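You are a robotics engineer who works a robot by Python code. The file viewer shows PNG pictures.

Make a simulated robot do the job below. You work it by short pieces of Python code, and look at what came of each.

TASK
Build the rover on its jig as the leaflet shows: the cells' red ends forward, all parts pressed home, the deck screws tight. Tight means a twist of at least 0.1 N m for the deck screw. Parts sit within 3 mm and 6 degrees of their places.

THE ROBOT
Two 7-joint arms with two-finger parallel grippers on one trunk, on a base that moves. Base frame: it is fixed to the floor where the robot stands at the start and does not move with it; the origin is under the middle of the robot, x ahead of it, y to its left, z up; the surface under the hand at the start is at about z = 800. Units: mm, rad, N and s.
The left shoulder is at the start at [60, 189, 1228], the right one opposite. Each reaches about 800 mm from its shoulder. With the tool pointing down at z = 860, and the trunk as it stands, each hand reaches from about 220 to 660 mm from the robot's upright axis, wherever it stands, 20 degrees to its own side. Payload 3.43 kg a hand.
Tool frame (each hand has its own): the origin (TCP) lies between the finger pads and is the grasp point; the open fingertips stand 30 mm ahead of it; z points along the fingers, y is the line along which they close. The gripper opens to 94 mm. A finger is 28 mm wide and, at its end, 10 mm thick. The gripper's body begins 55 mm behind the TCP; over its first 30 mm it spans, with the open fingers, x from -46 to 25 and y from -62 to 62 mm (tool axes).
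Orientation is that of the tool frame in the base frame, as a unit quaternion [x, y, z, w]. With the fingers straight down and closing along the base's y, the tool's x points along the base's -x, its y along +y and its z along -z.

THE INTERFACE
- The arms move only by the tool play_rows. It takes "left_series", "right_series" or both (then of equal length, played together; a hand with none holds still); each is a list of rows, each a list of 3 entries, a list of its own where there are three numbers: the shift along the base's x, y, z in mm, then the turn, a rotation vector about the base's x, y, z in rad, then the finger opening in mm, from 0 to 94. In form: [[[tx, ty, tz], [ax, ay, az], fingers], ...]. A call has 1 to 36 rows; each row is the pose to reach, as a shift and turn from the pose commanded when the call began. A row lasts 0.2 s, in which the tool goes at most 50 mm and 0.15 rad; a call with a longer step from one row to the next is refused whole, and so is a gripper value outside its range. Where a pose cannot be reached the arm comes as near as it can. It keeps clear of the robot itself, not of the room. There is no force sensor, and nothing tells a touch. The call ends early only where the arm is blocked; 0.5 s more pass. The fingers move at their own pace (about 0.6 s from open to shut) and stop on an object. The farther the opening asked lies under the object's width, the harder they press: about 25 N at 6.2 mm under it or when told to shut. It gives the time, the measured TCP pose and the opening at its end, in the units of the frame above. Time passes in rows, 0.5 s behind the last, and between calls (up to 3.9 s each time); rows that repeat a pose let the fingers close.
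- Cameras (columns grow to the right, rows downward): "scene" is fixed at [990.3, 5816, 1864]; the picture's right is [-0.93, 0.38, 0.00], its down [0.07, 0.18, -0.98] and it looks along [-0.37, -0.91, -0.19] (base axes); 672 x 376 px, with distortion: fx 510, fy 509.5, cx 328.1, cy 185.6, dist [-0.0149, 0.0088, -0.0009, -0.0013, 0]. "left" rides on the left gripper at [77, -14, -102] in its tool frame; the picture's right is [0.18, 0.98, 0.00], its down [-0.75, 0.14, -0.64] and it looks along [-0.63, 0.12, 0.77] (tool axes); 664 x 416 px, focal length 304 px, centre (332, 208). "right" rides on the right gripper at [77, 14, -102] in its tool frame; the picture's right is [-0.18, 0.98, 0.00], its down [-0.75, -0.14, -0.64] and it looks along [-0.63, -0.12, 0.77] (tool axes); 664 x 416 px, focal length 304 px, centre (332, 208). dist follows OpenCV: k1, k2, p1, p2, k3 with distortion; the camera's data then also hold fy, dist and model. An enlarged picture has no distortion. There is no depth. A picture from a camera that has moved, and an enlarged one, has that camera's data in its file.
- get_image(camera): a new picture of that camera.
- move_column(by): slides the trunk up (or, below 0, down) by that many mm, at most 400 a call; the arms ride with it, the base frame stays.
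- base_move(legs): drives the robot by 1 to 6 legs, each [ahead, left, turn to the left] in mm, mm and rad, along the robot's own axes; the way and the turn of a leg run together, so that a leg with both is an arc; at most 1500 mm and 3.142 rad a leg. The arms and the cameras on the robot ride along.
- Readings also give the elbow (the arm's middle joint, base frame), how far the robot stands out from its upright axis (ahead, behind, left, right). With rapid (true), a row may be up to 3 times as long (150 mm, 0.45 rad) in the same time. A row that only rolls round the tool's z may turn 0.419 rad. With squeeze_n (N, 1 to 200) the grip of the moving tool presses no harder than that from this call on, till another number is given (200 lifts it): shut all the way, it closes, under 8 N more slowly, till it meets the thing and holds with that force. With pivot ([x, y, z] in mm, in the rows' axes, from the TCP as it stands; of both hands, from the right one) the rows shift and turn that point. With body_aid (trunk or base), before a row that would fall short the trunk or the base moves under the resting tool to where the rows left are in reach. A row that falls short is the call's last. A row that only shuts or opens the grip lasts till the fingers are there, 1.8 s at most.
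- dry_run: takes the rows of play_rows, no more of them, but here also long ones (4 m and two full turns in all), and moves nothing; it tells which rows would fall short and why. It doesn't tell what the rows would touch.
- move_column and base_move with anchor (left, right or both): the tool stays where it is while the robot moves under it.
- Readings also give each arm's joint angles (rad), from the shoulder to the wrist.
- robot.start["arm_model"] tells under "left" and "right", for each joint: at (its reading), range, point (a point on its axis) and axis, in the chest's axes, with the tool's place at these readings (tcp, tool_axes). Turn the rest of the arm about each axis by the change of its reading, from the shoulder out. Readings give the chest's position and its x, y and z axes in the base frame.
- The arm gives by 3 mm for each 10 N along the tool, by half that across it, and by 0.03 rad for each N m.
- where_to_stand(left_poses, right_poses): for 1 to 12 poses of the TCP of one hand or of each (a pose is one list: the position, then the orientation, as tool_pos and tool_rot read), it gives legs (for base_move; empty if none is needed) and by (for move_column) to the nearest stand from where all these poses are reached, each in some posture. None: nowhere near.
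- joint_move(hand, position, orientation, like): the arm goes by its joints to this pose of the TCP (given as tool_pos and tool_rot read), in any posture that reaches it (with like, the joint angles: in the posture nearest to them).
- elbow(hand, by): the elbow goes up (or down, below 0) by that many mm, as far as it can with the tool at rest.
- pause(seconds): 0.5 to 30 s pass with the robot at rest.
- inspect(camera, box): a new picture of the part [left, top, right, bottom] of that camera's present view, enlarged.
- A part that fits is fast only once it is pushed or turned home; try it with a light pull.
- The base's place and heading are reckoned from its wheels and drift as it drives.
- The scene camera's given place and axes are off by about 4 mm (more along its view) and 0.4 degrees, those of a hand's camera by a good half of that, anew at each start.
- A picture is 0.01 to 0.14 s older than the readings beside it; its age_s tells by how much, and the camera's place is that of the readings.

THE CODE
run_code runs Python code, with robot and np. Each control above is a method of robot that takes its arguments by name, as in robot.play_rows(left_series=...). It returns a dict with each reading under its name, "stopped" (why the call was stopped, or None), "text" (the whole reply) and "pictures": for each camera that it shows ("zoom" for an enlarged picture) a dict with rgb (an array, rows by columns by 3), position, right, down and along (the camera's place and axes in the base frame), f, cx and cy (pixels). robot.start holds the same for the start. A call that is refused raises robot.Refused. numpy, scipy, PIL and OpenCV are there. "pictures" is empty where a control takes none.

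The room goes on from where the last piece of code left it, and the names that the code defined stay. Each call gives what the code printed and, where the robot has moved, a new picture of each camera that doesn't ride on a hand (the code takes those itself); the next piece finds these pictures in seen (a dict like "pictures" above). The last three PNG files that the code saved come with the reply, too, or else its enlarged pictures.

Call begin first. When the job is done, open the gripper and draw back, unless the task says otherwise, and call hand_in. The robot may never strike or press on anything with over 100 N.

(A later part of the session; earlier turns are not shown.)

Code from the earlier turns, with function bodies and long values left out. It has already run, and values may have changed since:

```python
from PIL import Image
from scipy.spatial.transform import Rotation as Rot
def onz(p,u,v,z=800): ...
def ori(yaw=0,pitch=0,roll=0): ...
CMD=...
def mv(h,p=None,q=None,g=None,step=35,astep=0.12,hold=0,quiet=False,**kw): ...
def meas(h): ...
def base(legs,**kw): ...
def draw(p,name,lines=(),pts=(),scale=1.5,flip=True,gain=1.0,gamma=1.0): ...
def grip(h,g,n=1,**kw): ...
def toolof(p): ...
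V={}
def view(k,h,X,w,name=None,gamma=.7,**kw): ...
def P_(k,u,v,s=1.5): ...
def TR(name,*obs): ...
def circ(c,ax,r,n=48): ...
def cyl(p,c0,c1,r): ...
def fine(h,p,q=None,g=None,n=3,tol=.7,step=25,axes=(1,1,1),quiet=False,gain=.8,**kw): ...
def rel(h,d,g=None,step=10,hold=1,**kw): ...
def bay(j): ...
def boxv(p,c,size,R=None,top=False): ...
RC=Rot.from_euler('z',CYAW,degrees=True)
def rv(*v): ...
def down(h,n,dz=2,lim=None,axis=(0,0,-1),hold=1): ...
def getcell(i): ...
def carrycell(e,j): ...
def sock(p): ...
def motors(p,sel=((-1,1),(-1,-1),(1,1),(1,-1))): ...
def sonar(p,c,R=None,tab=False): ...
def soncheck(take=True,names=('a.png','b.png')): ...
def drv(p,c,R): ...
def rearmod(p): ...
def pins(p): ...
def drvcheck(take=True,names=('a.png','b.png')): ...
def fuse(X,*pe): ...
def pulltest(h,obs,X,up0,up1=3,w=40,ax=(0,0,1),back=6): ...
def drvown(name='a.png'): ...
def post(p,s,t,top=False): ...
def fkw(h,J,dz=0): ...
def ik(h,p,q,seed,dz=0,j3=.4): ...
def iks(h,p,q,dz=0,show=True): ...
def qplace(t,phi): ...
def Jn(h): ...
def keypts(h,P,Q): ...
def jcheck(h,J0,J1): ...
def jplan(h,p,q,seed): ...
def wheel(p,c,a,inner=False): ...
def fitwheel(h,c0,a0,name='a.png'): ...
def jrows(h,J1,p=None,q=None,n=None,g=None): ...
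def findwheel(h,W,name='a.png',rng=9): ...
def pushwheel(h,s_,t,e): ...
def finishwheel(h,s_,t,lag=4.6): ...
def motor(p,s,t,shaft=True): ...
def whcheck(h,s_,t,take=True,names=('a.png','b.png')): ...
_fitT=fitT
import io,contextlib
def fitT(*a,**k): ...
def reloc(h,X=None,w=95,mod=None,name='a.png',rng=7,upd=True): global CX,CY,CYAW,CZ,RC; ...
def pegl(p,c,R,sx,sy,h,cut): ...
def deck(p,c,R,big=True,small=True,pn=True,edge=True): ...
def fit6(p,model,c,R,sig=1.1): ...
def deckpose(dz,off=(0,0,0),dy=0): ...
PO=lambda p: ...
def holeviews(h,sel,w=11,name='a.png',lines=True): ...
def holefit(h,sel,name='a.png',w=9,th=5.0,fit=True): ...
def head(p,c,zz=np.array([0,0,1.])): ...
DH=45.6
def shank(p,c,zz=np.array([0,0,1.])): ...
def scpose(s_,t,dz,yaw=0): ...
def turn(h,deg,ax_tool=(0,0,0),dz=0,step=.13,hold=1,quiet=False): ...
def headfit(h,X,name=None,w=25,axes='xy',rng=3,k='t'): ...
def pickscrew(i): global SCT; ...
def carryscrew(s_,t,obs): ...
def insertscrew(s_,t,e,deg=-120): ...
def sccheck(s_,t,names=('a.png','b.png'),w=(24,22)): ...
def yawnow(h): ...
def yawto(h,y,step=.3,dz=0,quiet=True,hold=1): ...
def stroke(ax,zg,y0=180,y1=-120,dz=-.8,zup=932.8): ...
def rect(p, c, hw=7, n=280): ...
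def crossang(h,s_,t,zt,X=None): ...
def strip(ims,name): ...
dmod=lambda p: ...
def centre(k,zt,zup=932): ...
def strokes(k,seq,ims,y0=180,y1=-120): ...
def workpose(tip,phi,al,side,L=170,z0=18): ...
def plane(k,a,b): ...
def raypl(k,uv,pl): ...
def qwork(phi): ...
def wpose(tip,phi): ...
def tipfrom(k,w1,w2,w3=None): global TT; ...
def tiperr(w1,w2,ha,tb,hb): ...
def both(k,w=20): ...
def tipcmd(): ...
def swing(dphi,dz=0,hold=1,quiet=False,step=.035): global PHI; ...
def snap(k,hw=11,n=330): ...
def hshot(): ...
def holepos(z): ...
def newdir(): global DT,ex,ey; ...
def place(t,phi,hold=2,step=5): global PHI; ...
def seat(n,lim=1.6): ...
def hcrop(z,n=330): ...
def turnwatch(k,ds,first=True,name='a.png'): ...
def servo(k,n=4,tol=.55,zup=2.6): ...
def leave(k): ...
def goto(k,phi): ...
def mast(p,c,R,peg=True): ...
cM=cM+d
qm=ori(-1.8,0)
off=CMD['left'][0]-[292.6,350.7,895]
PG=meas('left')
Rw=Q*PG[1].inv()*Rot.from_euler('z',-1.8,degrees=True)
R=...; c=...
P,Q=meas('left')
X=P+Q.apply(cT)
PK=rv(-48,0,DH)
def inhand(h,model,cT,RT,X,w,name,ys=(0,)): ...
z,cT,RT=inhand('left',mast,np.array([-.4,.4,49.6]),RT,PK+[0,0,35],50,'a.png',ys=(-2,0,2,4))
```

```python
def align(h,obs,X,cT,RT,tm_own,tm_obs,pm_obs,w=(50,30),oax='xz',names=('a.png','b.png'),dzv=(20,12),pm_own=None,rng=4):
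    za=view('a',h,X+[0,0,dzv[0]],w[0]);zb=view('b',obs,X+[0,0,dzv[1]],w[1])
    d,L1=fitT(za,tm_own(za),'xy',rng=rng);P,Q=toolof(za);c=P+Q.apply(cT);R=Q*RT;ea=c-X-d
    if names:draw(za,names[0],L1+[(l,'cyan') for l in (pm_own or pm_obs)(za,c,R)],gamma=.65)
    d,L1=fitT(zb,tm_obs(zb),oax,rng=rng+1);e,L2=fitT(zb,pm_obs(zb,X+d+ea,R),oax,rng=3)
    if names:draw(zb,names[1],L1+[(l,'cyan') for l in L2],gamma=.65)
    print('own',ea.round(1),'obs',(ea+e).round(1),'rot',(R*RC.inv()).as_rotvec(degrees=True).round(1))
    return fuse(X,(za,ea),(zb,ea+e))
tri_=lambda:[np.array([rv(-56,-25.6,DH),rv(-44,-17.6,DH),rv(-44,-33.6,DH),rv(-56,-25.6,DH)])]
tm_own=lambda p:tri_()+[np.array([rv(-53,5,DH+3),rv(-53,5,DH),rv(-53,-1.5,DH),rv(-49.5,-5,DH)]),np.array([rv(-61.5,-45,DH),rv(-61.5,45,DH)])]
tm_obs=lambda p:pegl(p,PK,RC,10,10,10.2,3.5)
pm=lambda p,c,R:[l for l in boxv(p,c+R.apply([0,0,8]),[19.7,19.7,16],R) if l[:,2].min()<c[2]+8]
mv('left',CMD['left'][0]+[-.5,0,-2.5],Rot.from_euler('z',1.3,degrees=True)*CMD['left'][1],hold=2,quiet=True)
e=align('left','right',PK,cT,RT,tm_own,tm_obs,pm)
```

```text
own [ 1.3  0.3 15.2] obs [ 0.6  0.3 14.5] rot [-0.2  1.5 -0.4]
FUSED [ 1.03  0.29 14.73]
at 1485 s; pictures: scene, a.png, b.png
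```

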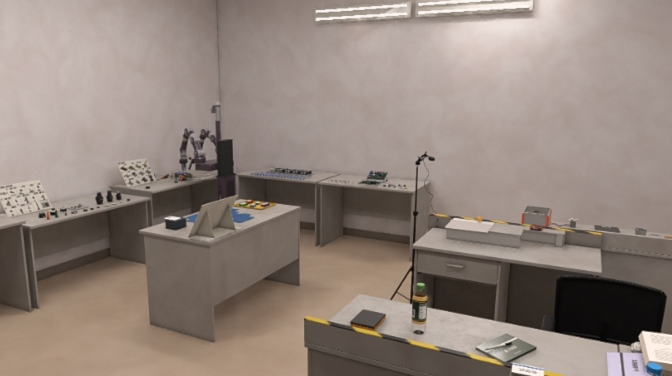

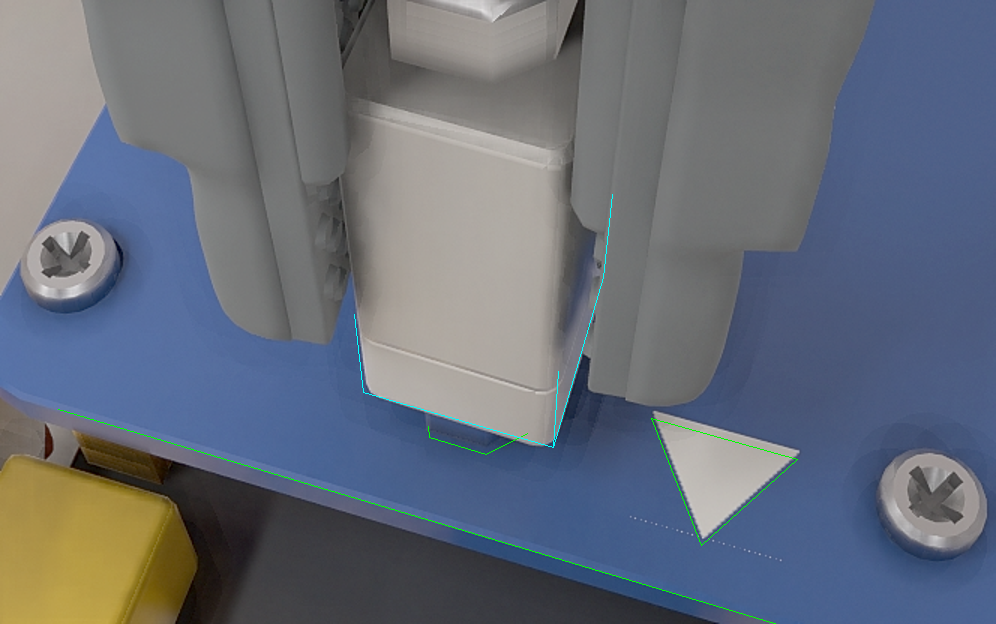

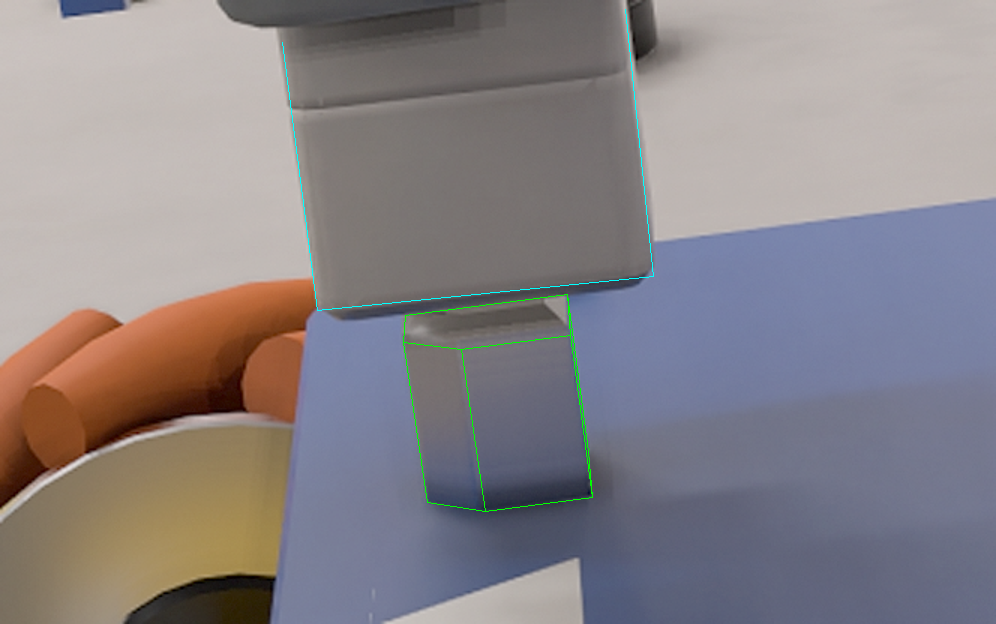

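```python
def retilt(h,cT,rvdeg,d=(0,0,0),hold=1):
    p,q,g=CMD[h];c=p+q.apply(cT);q2=Rot.from_rotvec(rvdeg,degrees=True)*q;return mv(h,c+np.array(d,float)-q2.apply(cT),q2,hold=hold,quiet=True)
retilt('left',cT,[0,-1.3,.3],[-.7,-.3,0])
down('left',11,2,lim=6.5)
zb=view('b','right',PK+[0,0,12],30,'b.png')
```

```text
cmd [411.6  76.1 949.3] at [409.   76.5 950.9] err [-2.6  0.5  1.6] lag 1.6 rerr [ 0.006  0.001 -0.001] gap 21.7
 cmd [411.6  76.1 947.3] at [408.9  75.  948.6] err [-2.7 -1.1  1.3] lag 1.3 rerr [ 0.006  0.001 -0.001] gap 21.7
 cmd [411.6  76.1 945.3] at [408.7  75.8 944.8] err [-2.9 -0.3 -0.5] lag -0.5 rerr [0.004 0.002 0.   ] gap 21.3
 cmd [411.6  76.1 943.3] at [408.2  75.3 944.4] err [-3.4 -0.7  1.1] lag 1.1 rerr [0.004 0.002 0.   ] gap 21.3
 cmd [411.6  76.1 941.3] at [408.3  75.4 941.1] err [-3.3 -0.6 -0.2] lag -0.2 rerr [0.004 0.002 0.   ] gap 21.3
 cmd [411.6  76.1 939.3] at [408.4  74.2 939.9] err [-3.2 -1.8  0.6] lag 0.6 rerr [ 0.006  0.001 -0.001] gap 21.3
 cmd [411.6  76.1 937.3] at [408.1  75.4 939.2] err [-3.5 -0.7  1.9] lag 1.9 rerr [ 0.004  0.    -0.001] gap 21.3
 cmd [411.6  76.1 935.3] at [408.4  75.3 938.9] err [-3.2 -0.8  3.6] lag 3.6 rerr [0.006 0.006 0.002] gap 21.6
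 cmd [411.6  76.1 933.3] at [408.4  75.3 938.9] err [-3.2 -0.8  5.6] lag 5.6 rerr [ 0.007  0.004 -0.003] gap 21.6
 cmd [411.6  76.1 931.3] at [408.4  75.3 938.8] err [-3.2 -0.8  7.5] lag 7.5 rerr [ 0.007  0.004 -0.003] gap 21.6
at 1492 s; pictures: scene, b.png
```

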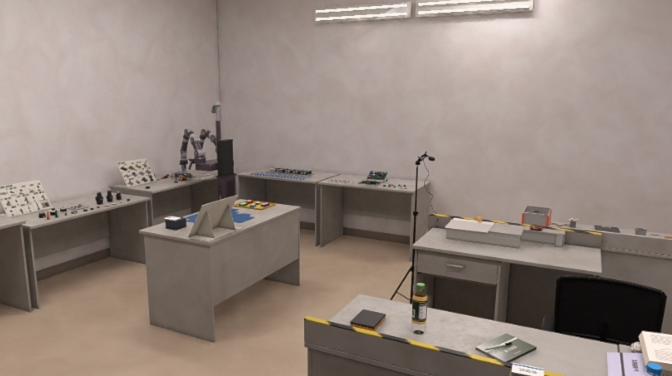

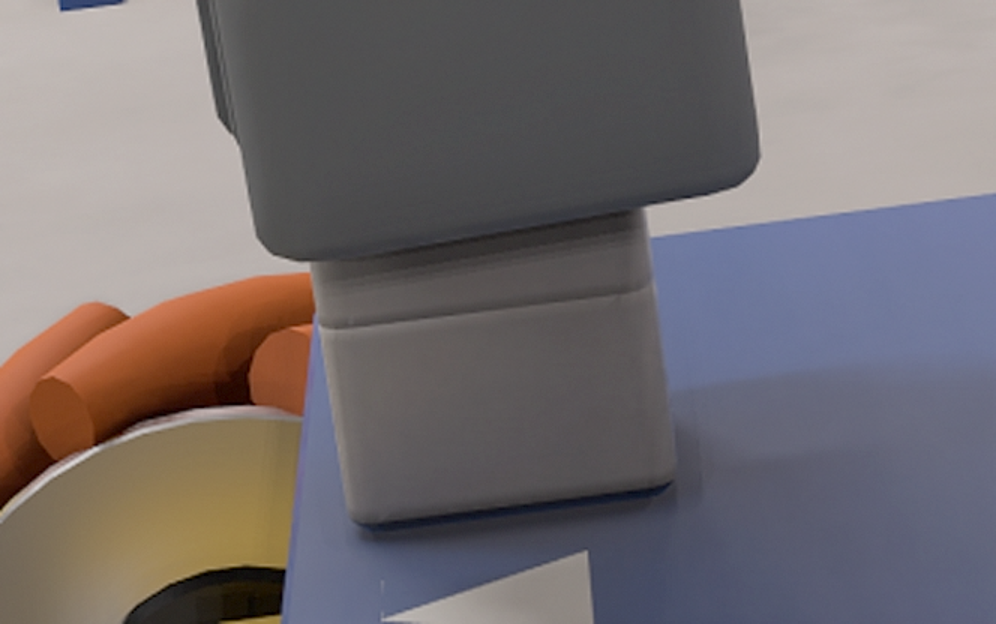

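```python
pulltest('left','right',PK+[0,0,0],6.5,3.5,w=40,back=4)
```

```text
left pos [408.5  75.2 938.9] err [-3.1 -0.8  1.1] rerr [ 0.007  0.004 -0.003] gap 21.3 J [-0.353, 0.517, 0.288, 1.897, -0.03, 0.421, 0.44] t 1492.9
left pos [408.5  75.2 939. ] err [-3.1 -0.8 -2.3] rerr [ 0.008  0.007 -0.003] gap 21.3 J [-0.354, 0.513, 0.29, 1.901, -0.03, 0.421, 0.442] t 1494.0
left pos [408.5  75.2 938.8] err [-3.1 -0.8  5. ] rerr [0.007 0.004 0.   ] gap 21.3 J [-0.353, 0.52, 0.288, 1.894, -0.03, 0.422, 0.44] t 1495.3
at 1495 s; pictures: scene, a.png
```

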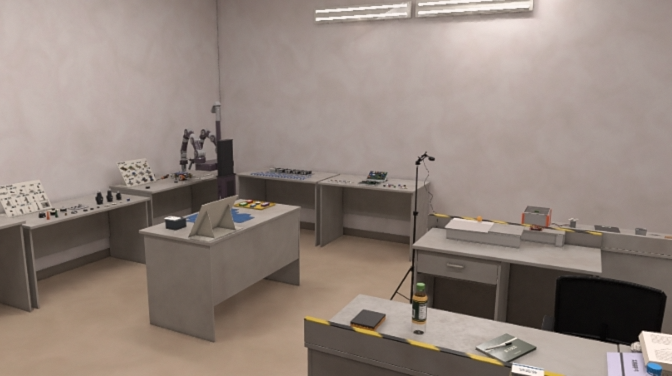

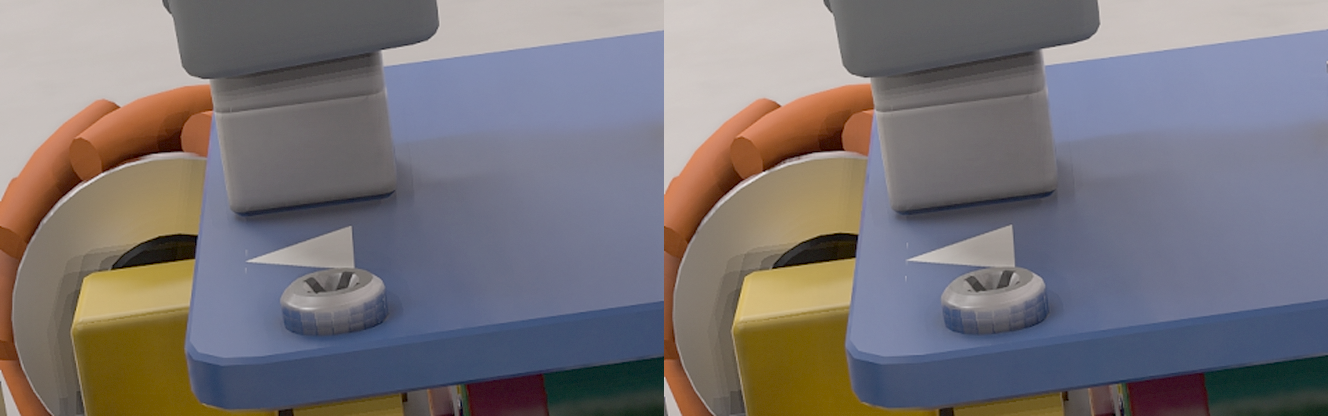

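```python
pulltest('left','right',PK+[0,0,0],5,5,w=40,back=7)
rel('left',[0,0,6],step=3,hold=1)
grip('left',34,3,quiet=True)
rel('left',[0,0,45],step=10,hold=0,quiet=True)
mv('left',[380,200,1000],ori(0,0),g=94,quiet=True)
mv('left',[340,480,970],ori(30,0),hold=2)
z=view('a','left',[420,625,810],60,'b.png')
```

```text
left pos [408.5  75.2 938.9] err [-3.1 -0.8  0.1] rerr [0.007 0.004 0.   ] gap 21.3 J [-0.353, 0.515, 0.29, 1.899, -0.03, 0.421, 0.442] t 1496.2
left pos [409.3  74.1 944.8] err [-2.3 -1.9  1. ] rerr [0.008 0.002 0.   ] gap 21.3 J [-0.353, 0.503, 0.284, 1.902, -0.031, 0.433, 0.443] t 1497.5
left pos [409.5  75.4 938.1] err [-2.1 -0.6  6.3] rerr [0.007 0.004 0.   ] gap 21.3 J [-0.351, 0.522, 0.29, 1.888, -0.028, 0.424, 0.436] t 1499.2
left pos [409.5  75.4 938.2] err [-2.1 -0.6  0.4] rerr [0.007 0.004 0.   ] gap 21.3 J [-0.353, 0.513, 0.291, 1.895, -0.03, 0.421, 0.442] t 1499.9
left pos [336.7 478.5 970.8] err [-3.3 -1.5  0.8] rerr [ 0.002  0.004 -0.002] gap 94.1 J [0.78, 0.518, 0.25, 1.77, -0.009, 0.602, -0.271] t 1506.8
at 1507 s; pictures: scene, a.png, b.png
```

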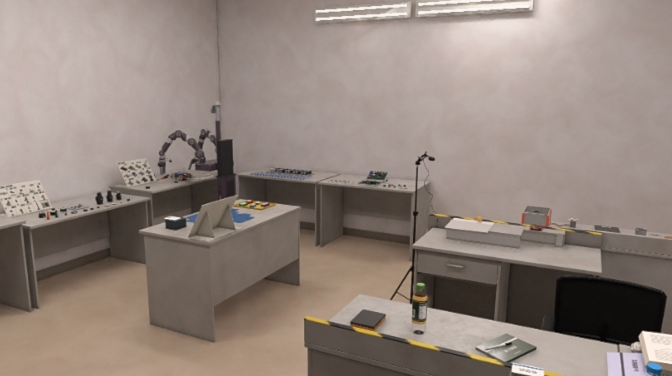

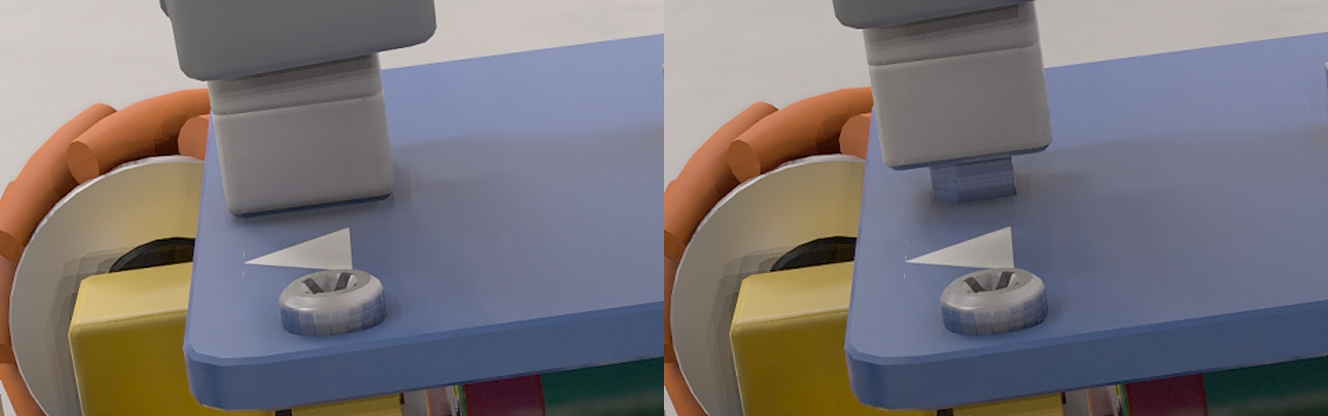

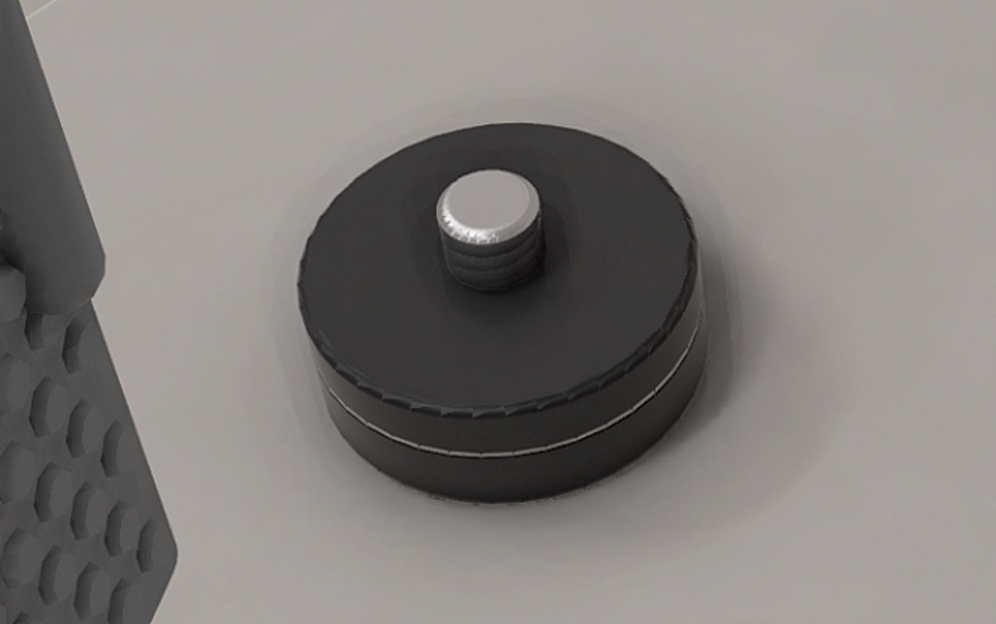

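```python
z1=view('t','right',PK+[0,0,0],40);Image.fromarray(np.hstack([draw(V['t0'],None,gamma=.6,scale=1),draw(z1,None,gamma=.6,scale=1)])).save('a.png')
zb=view('b','right',PK+[0,0,4],18,'b.png')
```

```text
at 1507 s; pictures: a.png, b.png
```

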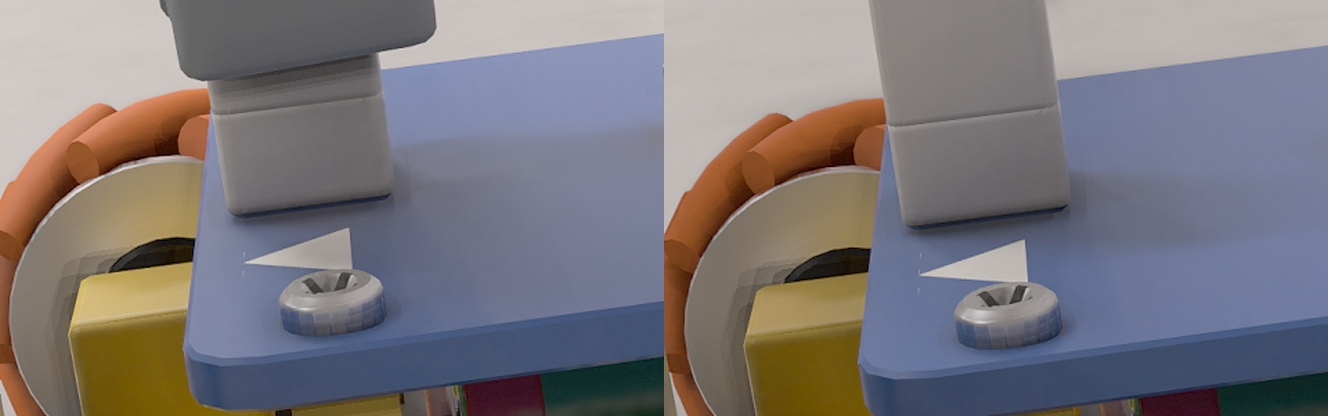

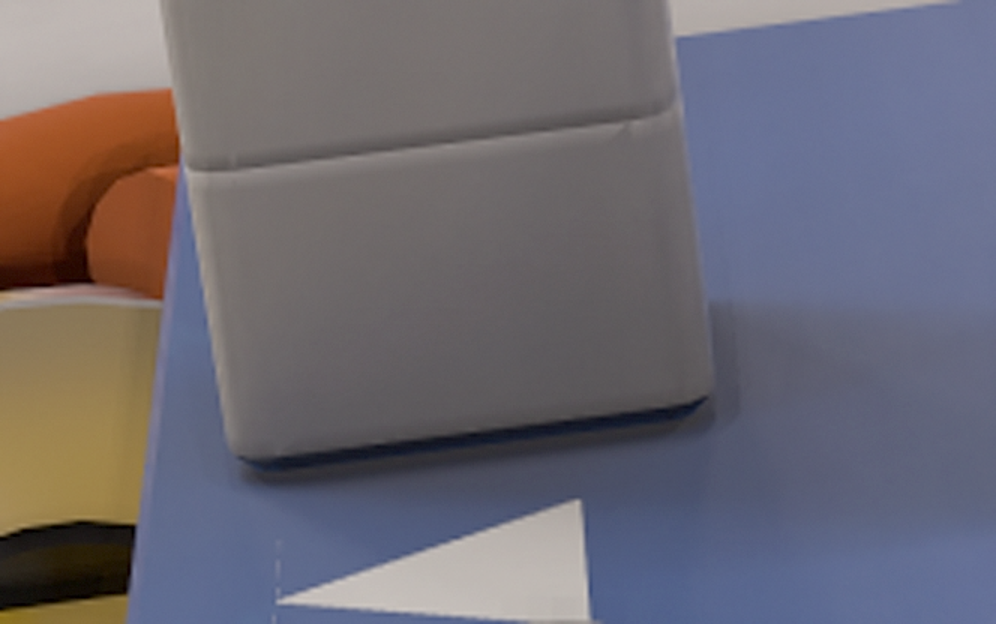

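```python
mv('right',[400,-150,990],ori(45,15),quiet=True)
base([[0,180,0]])
mv('left',[418,628,900],ori(0,0),hold=2)
za=view('a','left',[420,628,812],45,'a.png')
mv('left',[400,650,870],ori(-40,25),hold=2)
zb=view('b','left',[420,628,812],45,'b.png')
```

```text
None [] W pos [  0.23  182.718   0.   ] head 1.2309819017070847 [445.0, 249.0, 532.0, 256.0]
left pos [419.1 624.8 900. ] err [ 1.1 -3.2  0. ] rerr [ 0.003 -0.001  0.006] gap 94.1 J [0.585, 0.775, 0.257, 1.548, -0.005, 0.559, -0.595] t 1512.4
left pos [399.8 649.4 871.9] err [-0.2 -0.6  1.9] rerr [-0.002 -0.002  0.003] gap 94.1 J [0.853, 0.777, 0.476, 1.408, 0.794, 0.637, -2.253] t 1514.4
at 1514 s; pictures: scene, a.png, b.png
```

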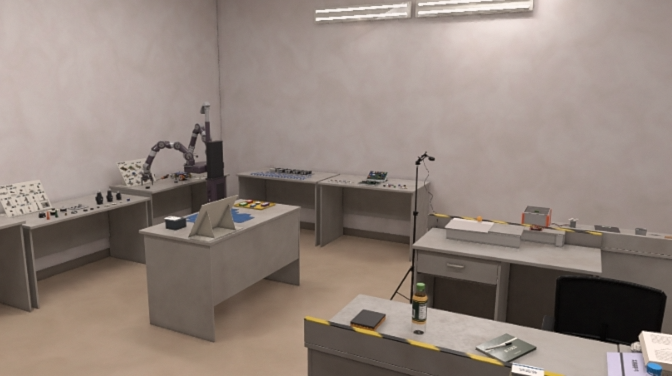

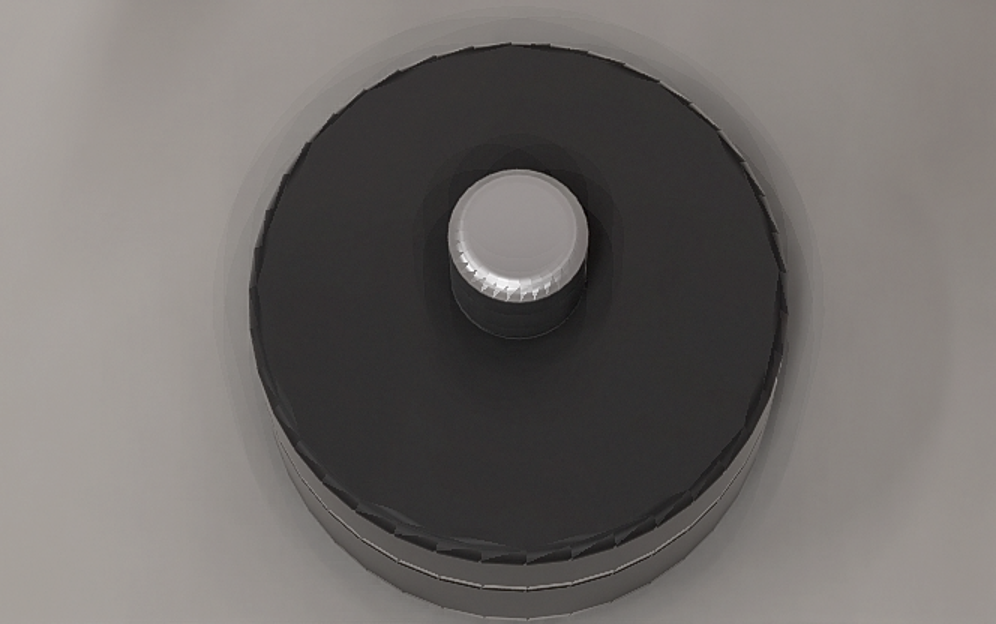

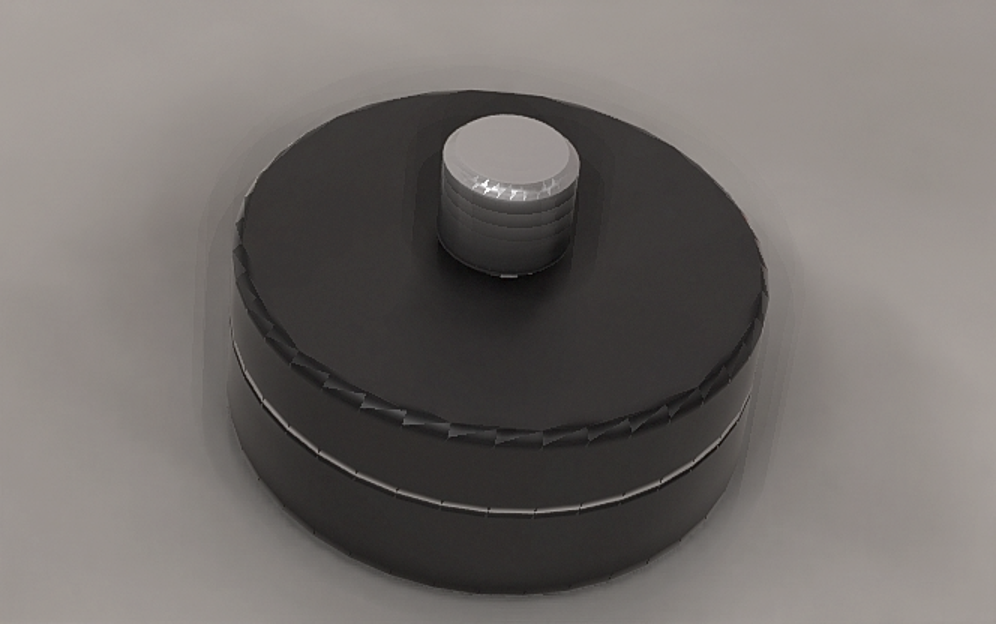

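```python
pt=TR('pin top',('a',518,228),('b',510,151))
for zt in(817,818,819):
    a,b=onz(*P_('a',250,300),zt),onz(*P_('a',787,300),zt);c,d=onz(*P_('a',520,43),zt),onz(*P_('a',520,562),zt)
    print(zt,((a+b)/2).round(1),((c+d)/2).round(1),np.linalg.norm(a-b).round(1),np.linalg.norm(c-d).round(1))
print('bottom front',onz(*P_('a',525,619),800.5).round(1))
def disc(p,c,R,r,H):
    zz=R.apply([0,0,1]);L=[circ(c+zz*(H-.6),zz,r-.1,48)];C=circ(c+.5*zz,zz,r-.1,48)
    L+=[C[i:i+2] for i in range(48) if (C[i]-c)@(p['position']-C[i])>0]
    return L+cyl(p,c+zz*.5,c+zz*(H-.6),r)[2:]
def lbase(p,c,R):
    zz=R.apply([0,0,1]);return disc(p,c,R,24,18)+[circ(c+zz*26.2,zz,6,24)]+cyl(p,c+zz*18,c+zz*26.2,6)[2:]
I_=Rot.identity();cL=np.r_[pt[:2],800]
d,L=_fitT(V['a'],lbase(V['a'],cL,I_),'xy');cL=cL+d;print(cL)
draw(V['b'],'b.png',lbase(V['b'],cL,I_),gamma=.7)
```

```text
pin top [421.8 626.8 827.7] [0.63, 0.63]
817 [419.4 626.  817. ] [421.1 626.2 817. ] 47.5 47.7
818 [419. 626. 818.] [420.6 626.1 818. ] 47.2 47.4
819 [418.5 625.9 819. ] [420.2 626.1 819. ] 46.9 47.1
bottom front [397.8 621.4 800.5]
fit [-0.83 -0.4   0.  ] yaw 0.0 score 0.87
[420.926 626.392 800.   ]
at 1514 s; pictures: b.png
```

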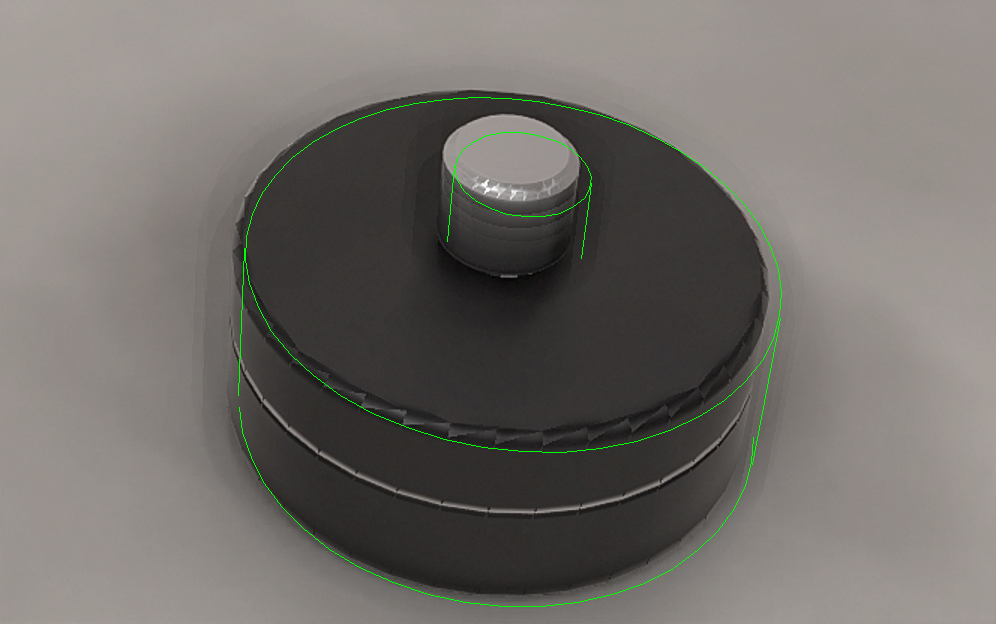

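```python
mv('left',[418,628,890],ori(0,0),g=70,quiet=True)
fine('left',np.r_[cL[:2],865],ori(0,0))
z=view('a','left',cL+[0,0,12],45);d,L=_fitT(z,lbase(z,cL,I_),'xy');cL=cL+d
fine('left',np.r_[cL[:2],833],ori(0,0),g=62,step=10)
grip('left',51,2,quiet=True);grip('left',0,1,quiet=True);grip('left',0,2)
P,Q=meas('left');cT=Q.inv().apply(cL-P);RT=Q.inv()
rel('left',[0,0,20],step=7,hold=0,quiet=True);mv('left',[410,520,1010],hold=1)
z,cT,RT=inhand('left',lbase,cT,RT,CMD['left'][0]-[0,0,20],55,'a.png')
base([[0,-180,0]])
mv('left',[420,215,1000],ori(0,0),quiet=True)
mv('left',[430,200,975],ori(0,0,-45),hold=2)
P,Q=meas('left');X=P+Q.apply(cT)
mv('right',[470,-70,960],ori(90,40),quiet=True)
mv('right',[480,-60,935],ori(95,47),hold=2)
zb=view('b','right',X,45,'b.png',gamma=.5)
```

```text
left at [420.5 626.  865.8] e [-0.4 -0.4  0.8] re [-0.001 -0.003 -0.001] off [-0.8  1.8  0.1] it 2 gap 70.0 J [0.588, 0.859, 0.272, 1.503, 0.005, 0.503, -0.614]
fit [ 1.37 -0.8   0.  ] yaw 0.0 score 0.87
left at [423.1 625.1 833.4] e [ 0.8 -0.5  0.4] re [-0.001 -0.003 -0.001] off [ 1.1  0.7 -0.3] it 2 gap 62.1 J [0.581, 0.941, 0.286, 1.449, 0.005, 0.463, -0.607]
left pos [424.1 625.9 832.4] err [ 0.7 -0.4 -0.3] rerr [-0.004 -0.002 -0.003] gap 46.6 J [0.583, 0.944, 0.284, 1.443, 0.007, 0.469, -0.611] t 1523.3
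left pos [ 412.2  518.4 1011.2] err [ 2.2 -1.6  1.2] rerr [-0.004  0.    -0.003] gap 46.6 J [0.367, 0.398, 0.244, 1.815, 0.005, 0.686, -0.393] t 1526.2
inhand 0.88 [ 1.6  0.2 32.3] world rot [-0.6  0.8  0.1]
None [] W pos [-0.354  2.316  0.   ] head 1.2309819017070847 [471.0, 251.0, 377.0, 255.0]
STOPPED None ['left hand out of reach, approached as far as the arm can: row 7 (row 7: joint 6 at its end (1 is at the shoulder); short by 2.0 mm and 0.052 rad)']
left pos [426.  198.2 973.9] err [-4.  -1.8 -1.1] rerr [0.061 0.    0.002] gap 46.6 J [0.346, 0.667, 0.192, 1.826, 0.852, 0.967, -1.049] t 1531.9
right pos [481.  -61.5 933.9] err [ 1.  -1.5 -1.1] rerr [-0.001  0.    -0.002] gap 93.8 J [0.087, 0.855, 0.274, 1.578, 1.082, 0.962, -2.613] t 1535.4
at 1535 s; pictures: scene, a.png, b.png
```

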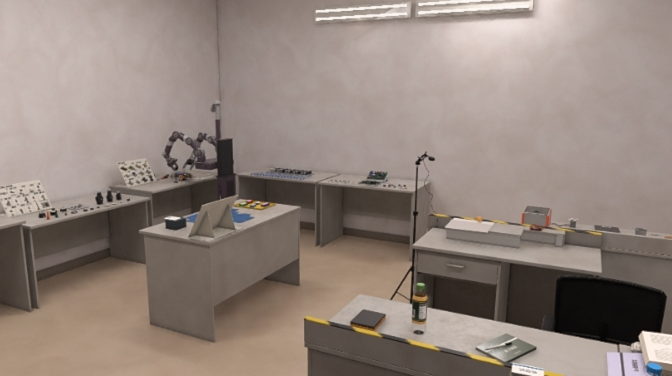

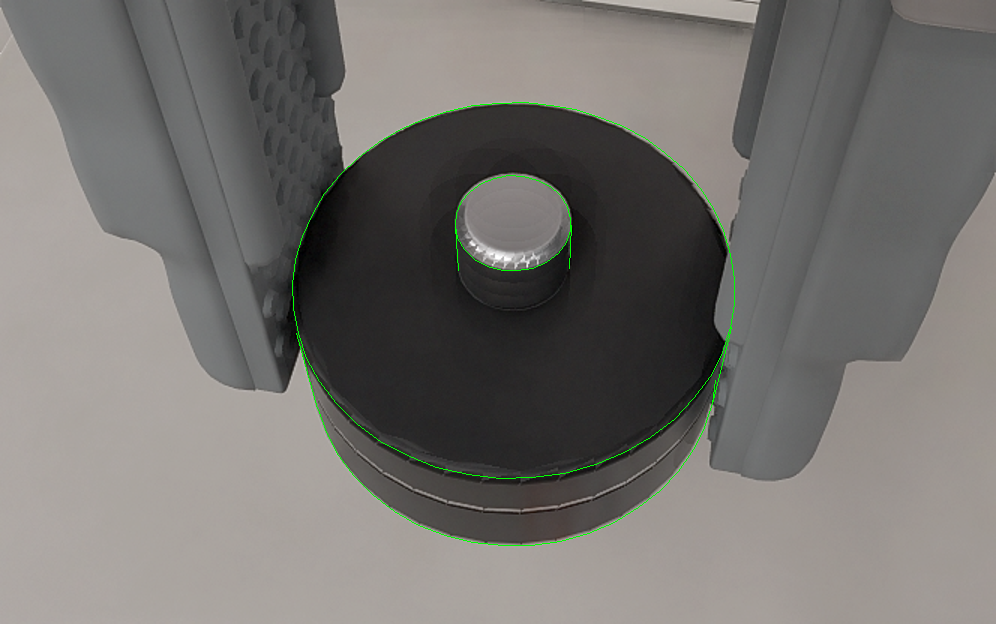

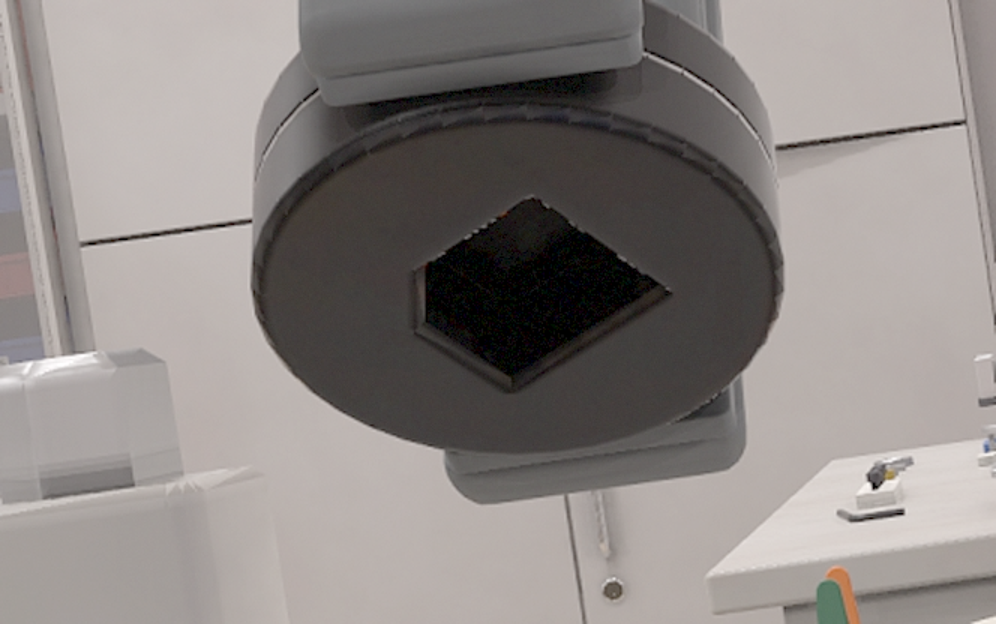

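```python
P,Q=meas('left');c=P+Q.apply(cT);R=Q*RT
d,L=_fitT(V['b'],[circ(c,R.apply([0,0,1]),23.5,48)],'xz',rng=6);c2=c+d
pts=np.array([(ori(0,0)*Q.inv()).apply(raypl('b',uv,(c2,R.apply([0,0,1])))-c2) for uv in((533,196),(672,291),(511,392),(413,332),(415,268))]);print(pts.round(1))
E=np.roll(pts,-1,0)-pts;print(np.linalg.norm(E,axis=1).round(1),np.degrees(np.arctan2(E[:,1],E[:,0])).round(1))
def sockfit(pts,sx,sy,cut):
    M=np.array([[sx/2,sy/2],[sx/2,-sy/2],[-sx/2+cut,-sy/2],[-sx/2,-sy/2+cut],[-sx/2,sy/2]]);best=None
    for rev in(1,-1):
        for s in range(5):
            A=np.roll(M[::rev],s,0);a=A-A.mean(0);b=pts[:,:2]-pts[:,:2].mean(0);th=np.arctan2((a[:,0]*b[:,1]-a[:,1]*b[:,0]).sum(),(a*b).sum())
            Rm=np.array([[np.cos(th),-np.sin(th)],[np.sin(th),np.cos(th)]]);res=np.abs(a@Rm.T-b).max();t=pts[:,:2].mean(0)-Rm@A.mean(0)
            if best is None or res<best[0]:best=(res,np.degrees(th),t)
    print('res %.2f yaw %.1f'%best[:2],'centre',best[2].round(1));return best[1]
for sx,sy in((20,18),(18,20)):sockfit(pts,sx,sy,5.6)
```

```text
fit [-0.24  0.   -0.94] yaw 0.0 score 0.84
[[  3.7 -11.6   0. ]
 [ 13.6   3.1  -0.2]
 [ -3.4  14.1  -0.1]
 [-10.4   4.1   0.1]
 [ -8.4  -4.3   0.1]]
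[17.7 20.3 12.2  8.7 14.1] [  56.1  147.  -125.   -76.4  -31.1]
res 0.37 yaw -33.0 centre [0.1 1.2]
res 1.72 yaw -33.5 centre [0.1 1.4]
at 1535 s; pictures: none, as the robot has not moved
```

```python
RT=ori(0,0).inv()*Rot.from_euler('z',-33,degrees=True)*Rot.from_rotvec([0,0,0])
mv('right',[463,-100,930],ori(90,32),hold=0,quiet=True)
mv('left',[430,190,1000],ori(0,0),quiet=True)
mv('left',[464,110,1000],ori(31,0),quiet=True)
PB=rv(6,0,DH)
mv('left',PB+[2,0,110],quiet=True)
fine('left',PB+[0,0,32.3+17],ori(31,0),step=15)
z,cT,R_=inhand('left',lbase,cT,RT,PB+[0,0,25],55,None)
za=view('a','left',PB+[-5,0,15],85,'a.png')
zb=view('b','right',PB+[0,0,14],45,'b.png',gamma=.6)
```

```text
left at [464.1  72.6 937.6] e [ 0.6 -0.1  1.1] re [-0.001  0.002  0.004] off [-1.4  0.3 -0.6] it 2 gap 46.6 J [-0.312, 0.709, 0.202, 1.688, 0.003, 0.543, 0.831]
inhand 0.89 [ 1.8  0.2 32.4] world rot [-0.4  0.3 -1.5]
at 1544 s; pictures: scene, a.png, b.png
```

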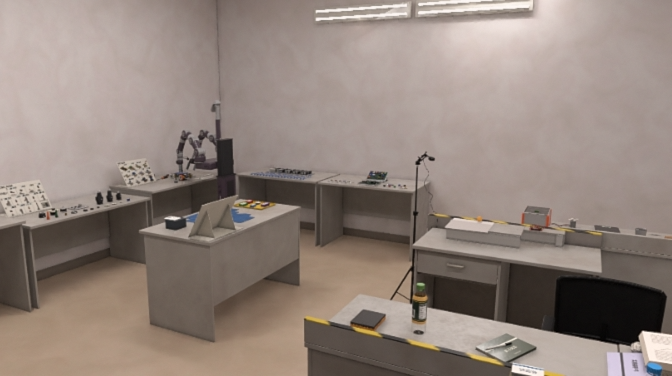

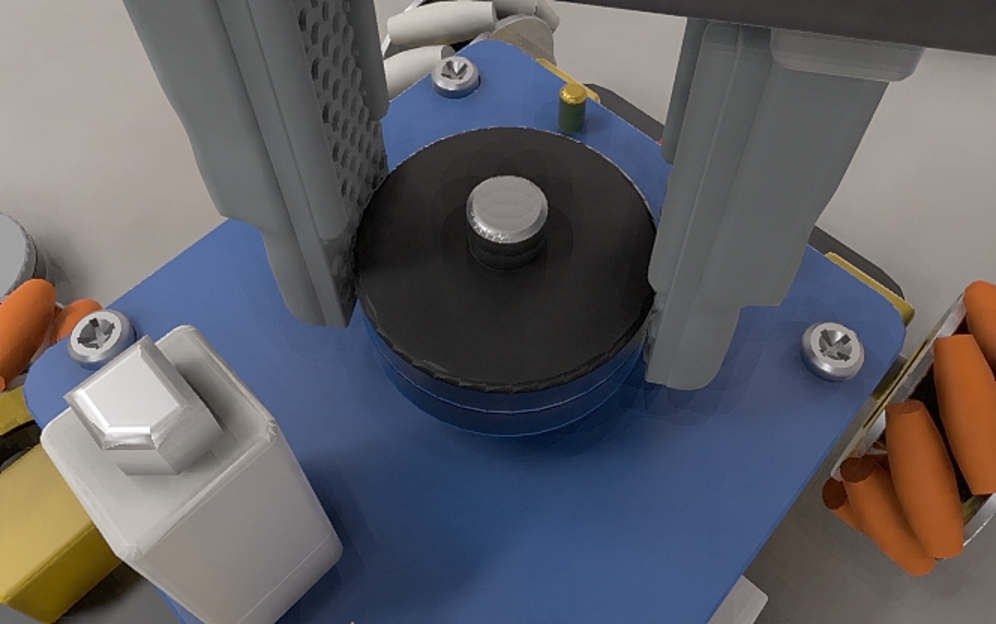

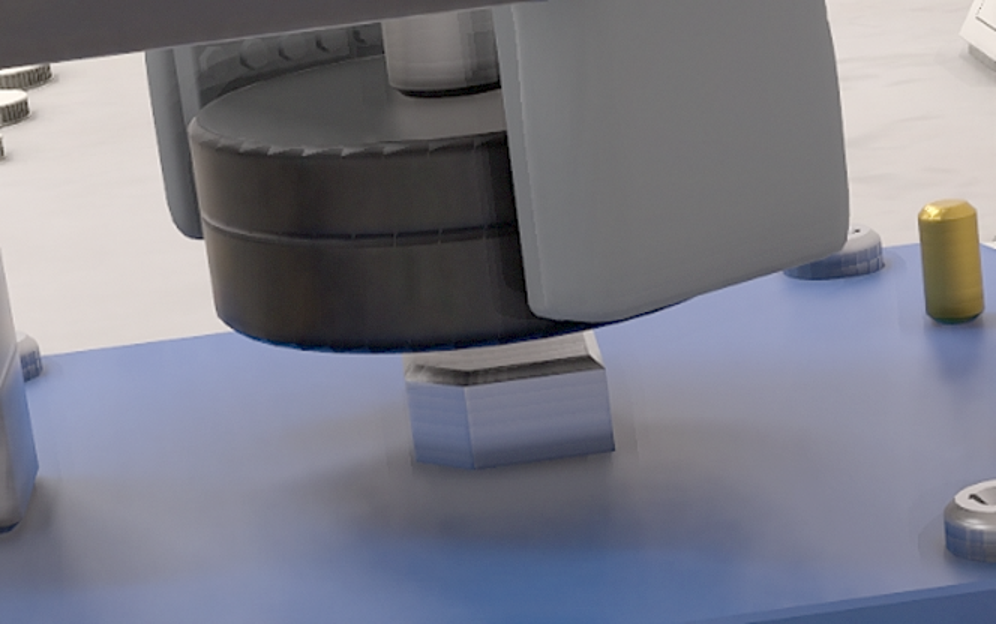

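```python
def pins(p): return sum([cyl(p,rv(52,22*t,DH),rv(52,22*t,DH+10.5),2.5)[1:] for t in(1,-1)],[])
def edges(p): return [np.array([rv(61.5,-48,DH),rv(61.5,48,DH)]),np.array([rv(-61.5,-48,DH),rv(-61.5,48,DH)])]+[np.array([rv(-53,56.3*s,DH),rv(53,56.3*s,DH)]) for s in(1,-1)]
dm2=lambda p:edges(p)+pins(p)+boxv(p,rv(-48,0,DH+7),[19.7,19.7,14],RC)
reloc('left',PB+[-5,0,15],85,dm2,name=None,rng=7)
PB=rv(6,0,DH);PK=rv(-48,0,DH)
tm_obs=lambda p:pegl(p,PB,RC,18,16,7.2,5)[1:]
pmo=lambda p,c,R:[l for l in disc(p,c,R,24,18)[1:] if l[:,0].mean()<c[0]+3]
RT=ori(0,0).inv()*Rot.from_rotvec([-.4,.5,0],degrees=True)*Rot.from_euler('z',-33,degrees=True)
e=align('left','right',PB,cT,RT,dm2,tm_obs,pmo,w=(85,45),pm_own=lbase,dzv=(15,14))
```

```text
fit [-1.84  3.2   0.  ] yaw 0.0 score 0.38
fit [-0.03  0.01  0.  ] yaw -0.05 score 0.38
455.6206635962342 76.08423094632329 -2.05
own [-1.1 -3.4 17. ] obs [-0.9 -3.4 15.7] rot [-0.6  0.4  0.2]
FUSED [-0.8  -2.97 15.68]
at 1544 s; pictures: a.png, b.png
```

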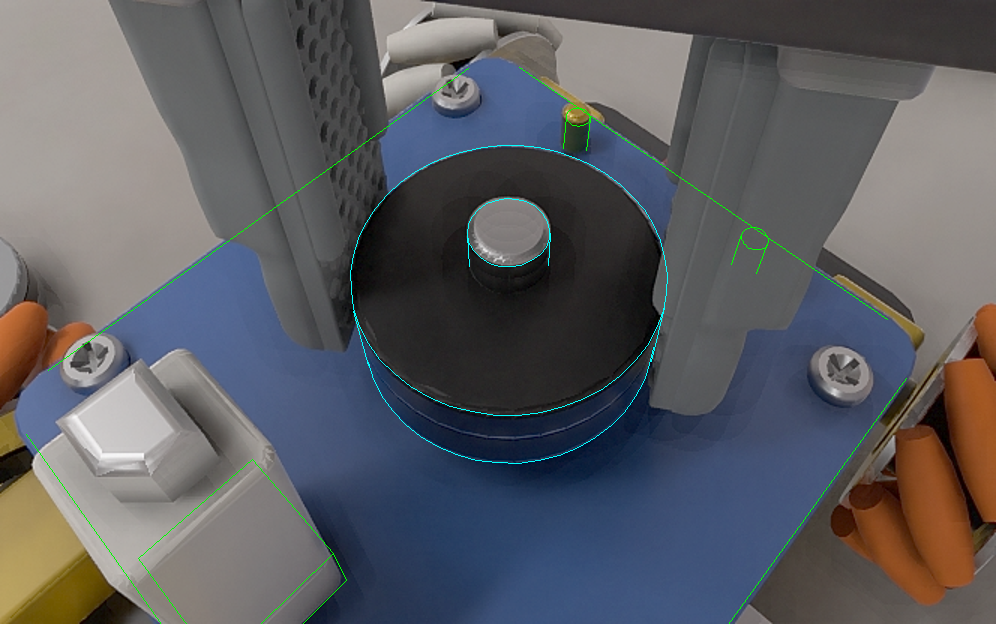

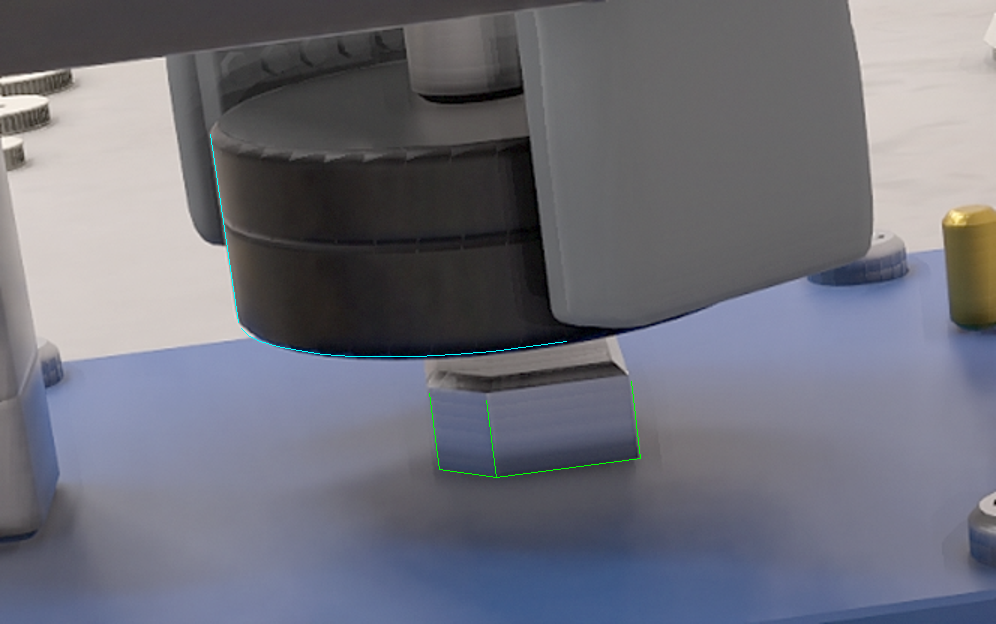

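```python
retilt('left',cT,[.4,-.3,0],[.8,3.0,-5],hold=2)
for i in range(3):
    e=align('left','right',PB,cT,RT,dm2,tm_obs,pmo,w=(85,45),pm_own=lbase,dzv=(15,14),names=None)
    if np.abs(e[:2]).max()<.6:break
    rel('left',[-.8*e[0],-.8*e[1],0],hold=2,quiet=True)
down('left',10,2,lim=6.5)
zb=view('b','right',PB+[0,0,8],45,'b.png',gamma=.6)
```

```text
own [-0.4 -0.9 11.9] obs [ 0.3 -0.9 10.5] rot [-0.3 -0.3  0.2]
FUSED [ 0.28 -0.33 10.32]
 cmd [462.7  75.8 928.9] at [464.2  76.2 930.4] err [1.5 0.4 1.5] lag 1.5 rerr [-0.003  0.001 -0.003] gap 46.6
 cmd [462.7  75.8 926.9] at [464.   75.9 928.6] err [1.2 0.1 1.7] lag 1.7 rerr [-0.003  0.001 -0.003] gap 46.6
 cmd [462.7  75.8 924.9] at [465.2  77.8 926. ] err [2.5 2.  1.1] lag 1.1 rerr [-0.003  0.001 -0.003] gap 46.6
 cmd [462.7  75.8 922.9] at [464.3  75.6 923.8] err [ 1.5 -0.1  0.9] lag 0.9 rerr [-0.003  0.001 -0.003] gap 46.6
 cmd [462.7  75.8 920.9] at [465.1  76.4 923.3] err [2.3 0.6 2.4] lag 2.4 rerr [-0.003  0.004 -0.003] gap 46.6
 cmd [462.7  75.8 918.9] at [464.3  75.5 921.2] err [ 1.5 -0.3  2.3] lag 2.3 rerr [-0.003  0.001 -0.003] gap 46.6
 cmd [462.7  75.8 916.9] at [464.1  75.6 921.4] err [ 1.4 -0.1  4.5] lag 4.5 rerr [-0.005  0.002 -0.003] gap 46.6
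 cmd [462.7  75.8 914.9] at [464.1  75.6 921.4] err [ 1.4 -0.1  6.5] lag 6.5 rerr [-0.006  0.001 -0.003] gap 46.6
at 1549 s; pictures: scene, b.png
```

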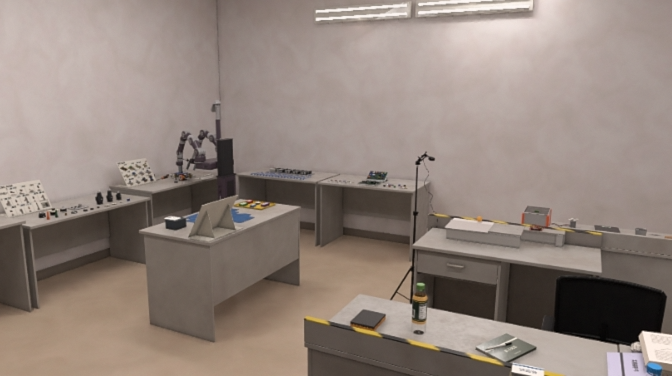

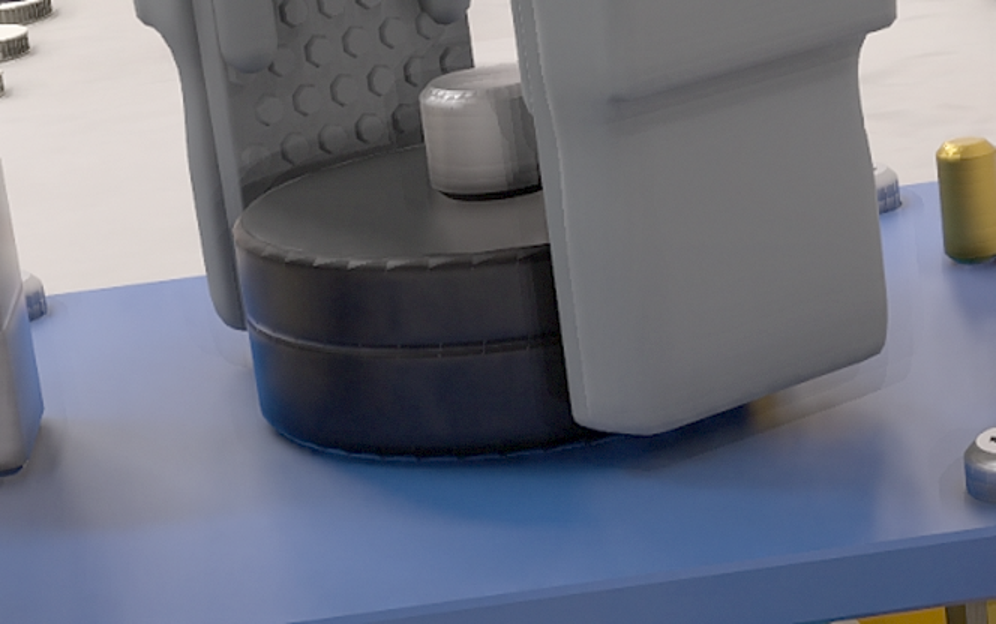

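```python
down('left',1,2.5,hold=2)
def pullsteps(h,obs,X,w=45,n=7,start=1.5):
    z0=meas(h)[0][2];rel(h,[0,0,z0-start-CMD[h][0][2]],step=3,hold=1,quiet=True);z0=meas(h)[0][2];v0=view('t0',obs,X,w)
    for i in range(n):
        rel(h,[0,0,1],hold=2,quiet=True);P,Q=meas(h);print(' pull %.1f moved %.1f'%(CMD[h][0][2]-z0,P[2]-z0))
        if P[2]-z0>.9:break
    v1=view('t',obs,X,w);Image.fromarray(np.hstack([draw(v0,None,gamma=.6,scale=1),draw(v1,None,gamma=.6,scale=1)])).save('a.png');return z0
z0=pullsteps('left','right',PB+[0,0,-5],w=70)
```

```text
cmd [462.7  75.8 912.4] at [464.1  75.6 921.3] err [ 1.4 -0.1  8.9] lag 8.9 rerr [-0.006  0.001 -0.003] gap 46.6
 pull -0.6 moved 0.0
 pull 0.4 moved 0.0
 pull 1.4 moved 0.0
 pull 2.4 moved 0.1
 pull 3.4 moved 5.6
at 1554 s; pictures: scene, a.png
```

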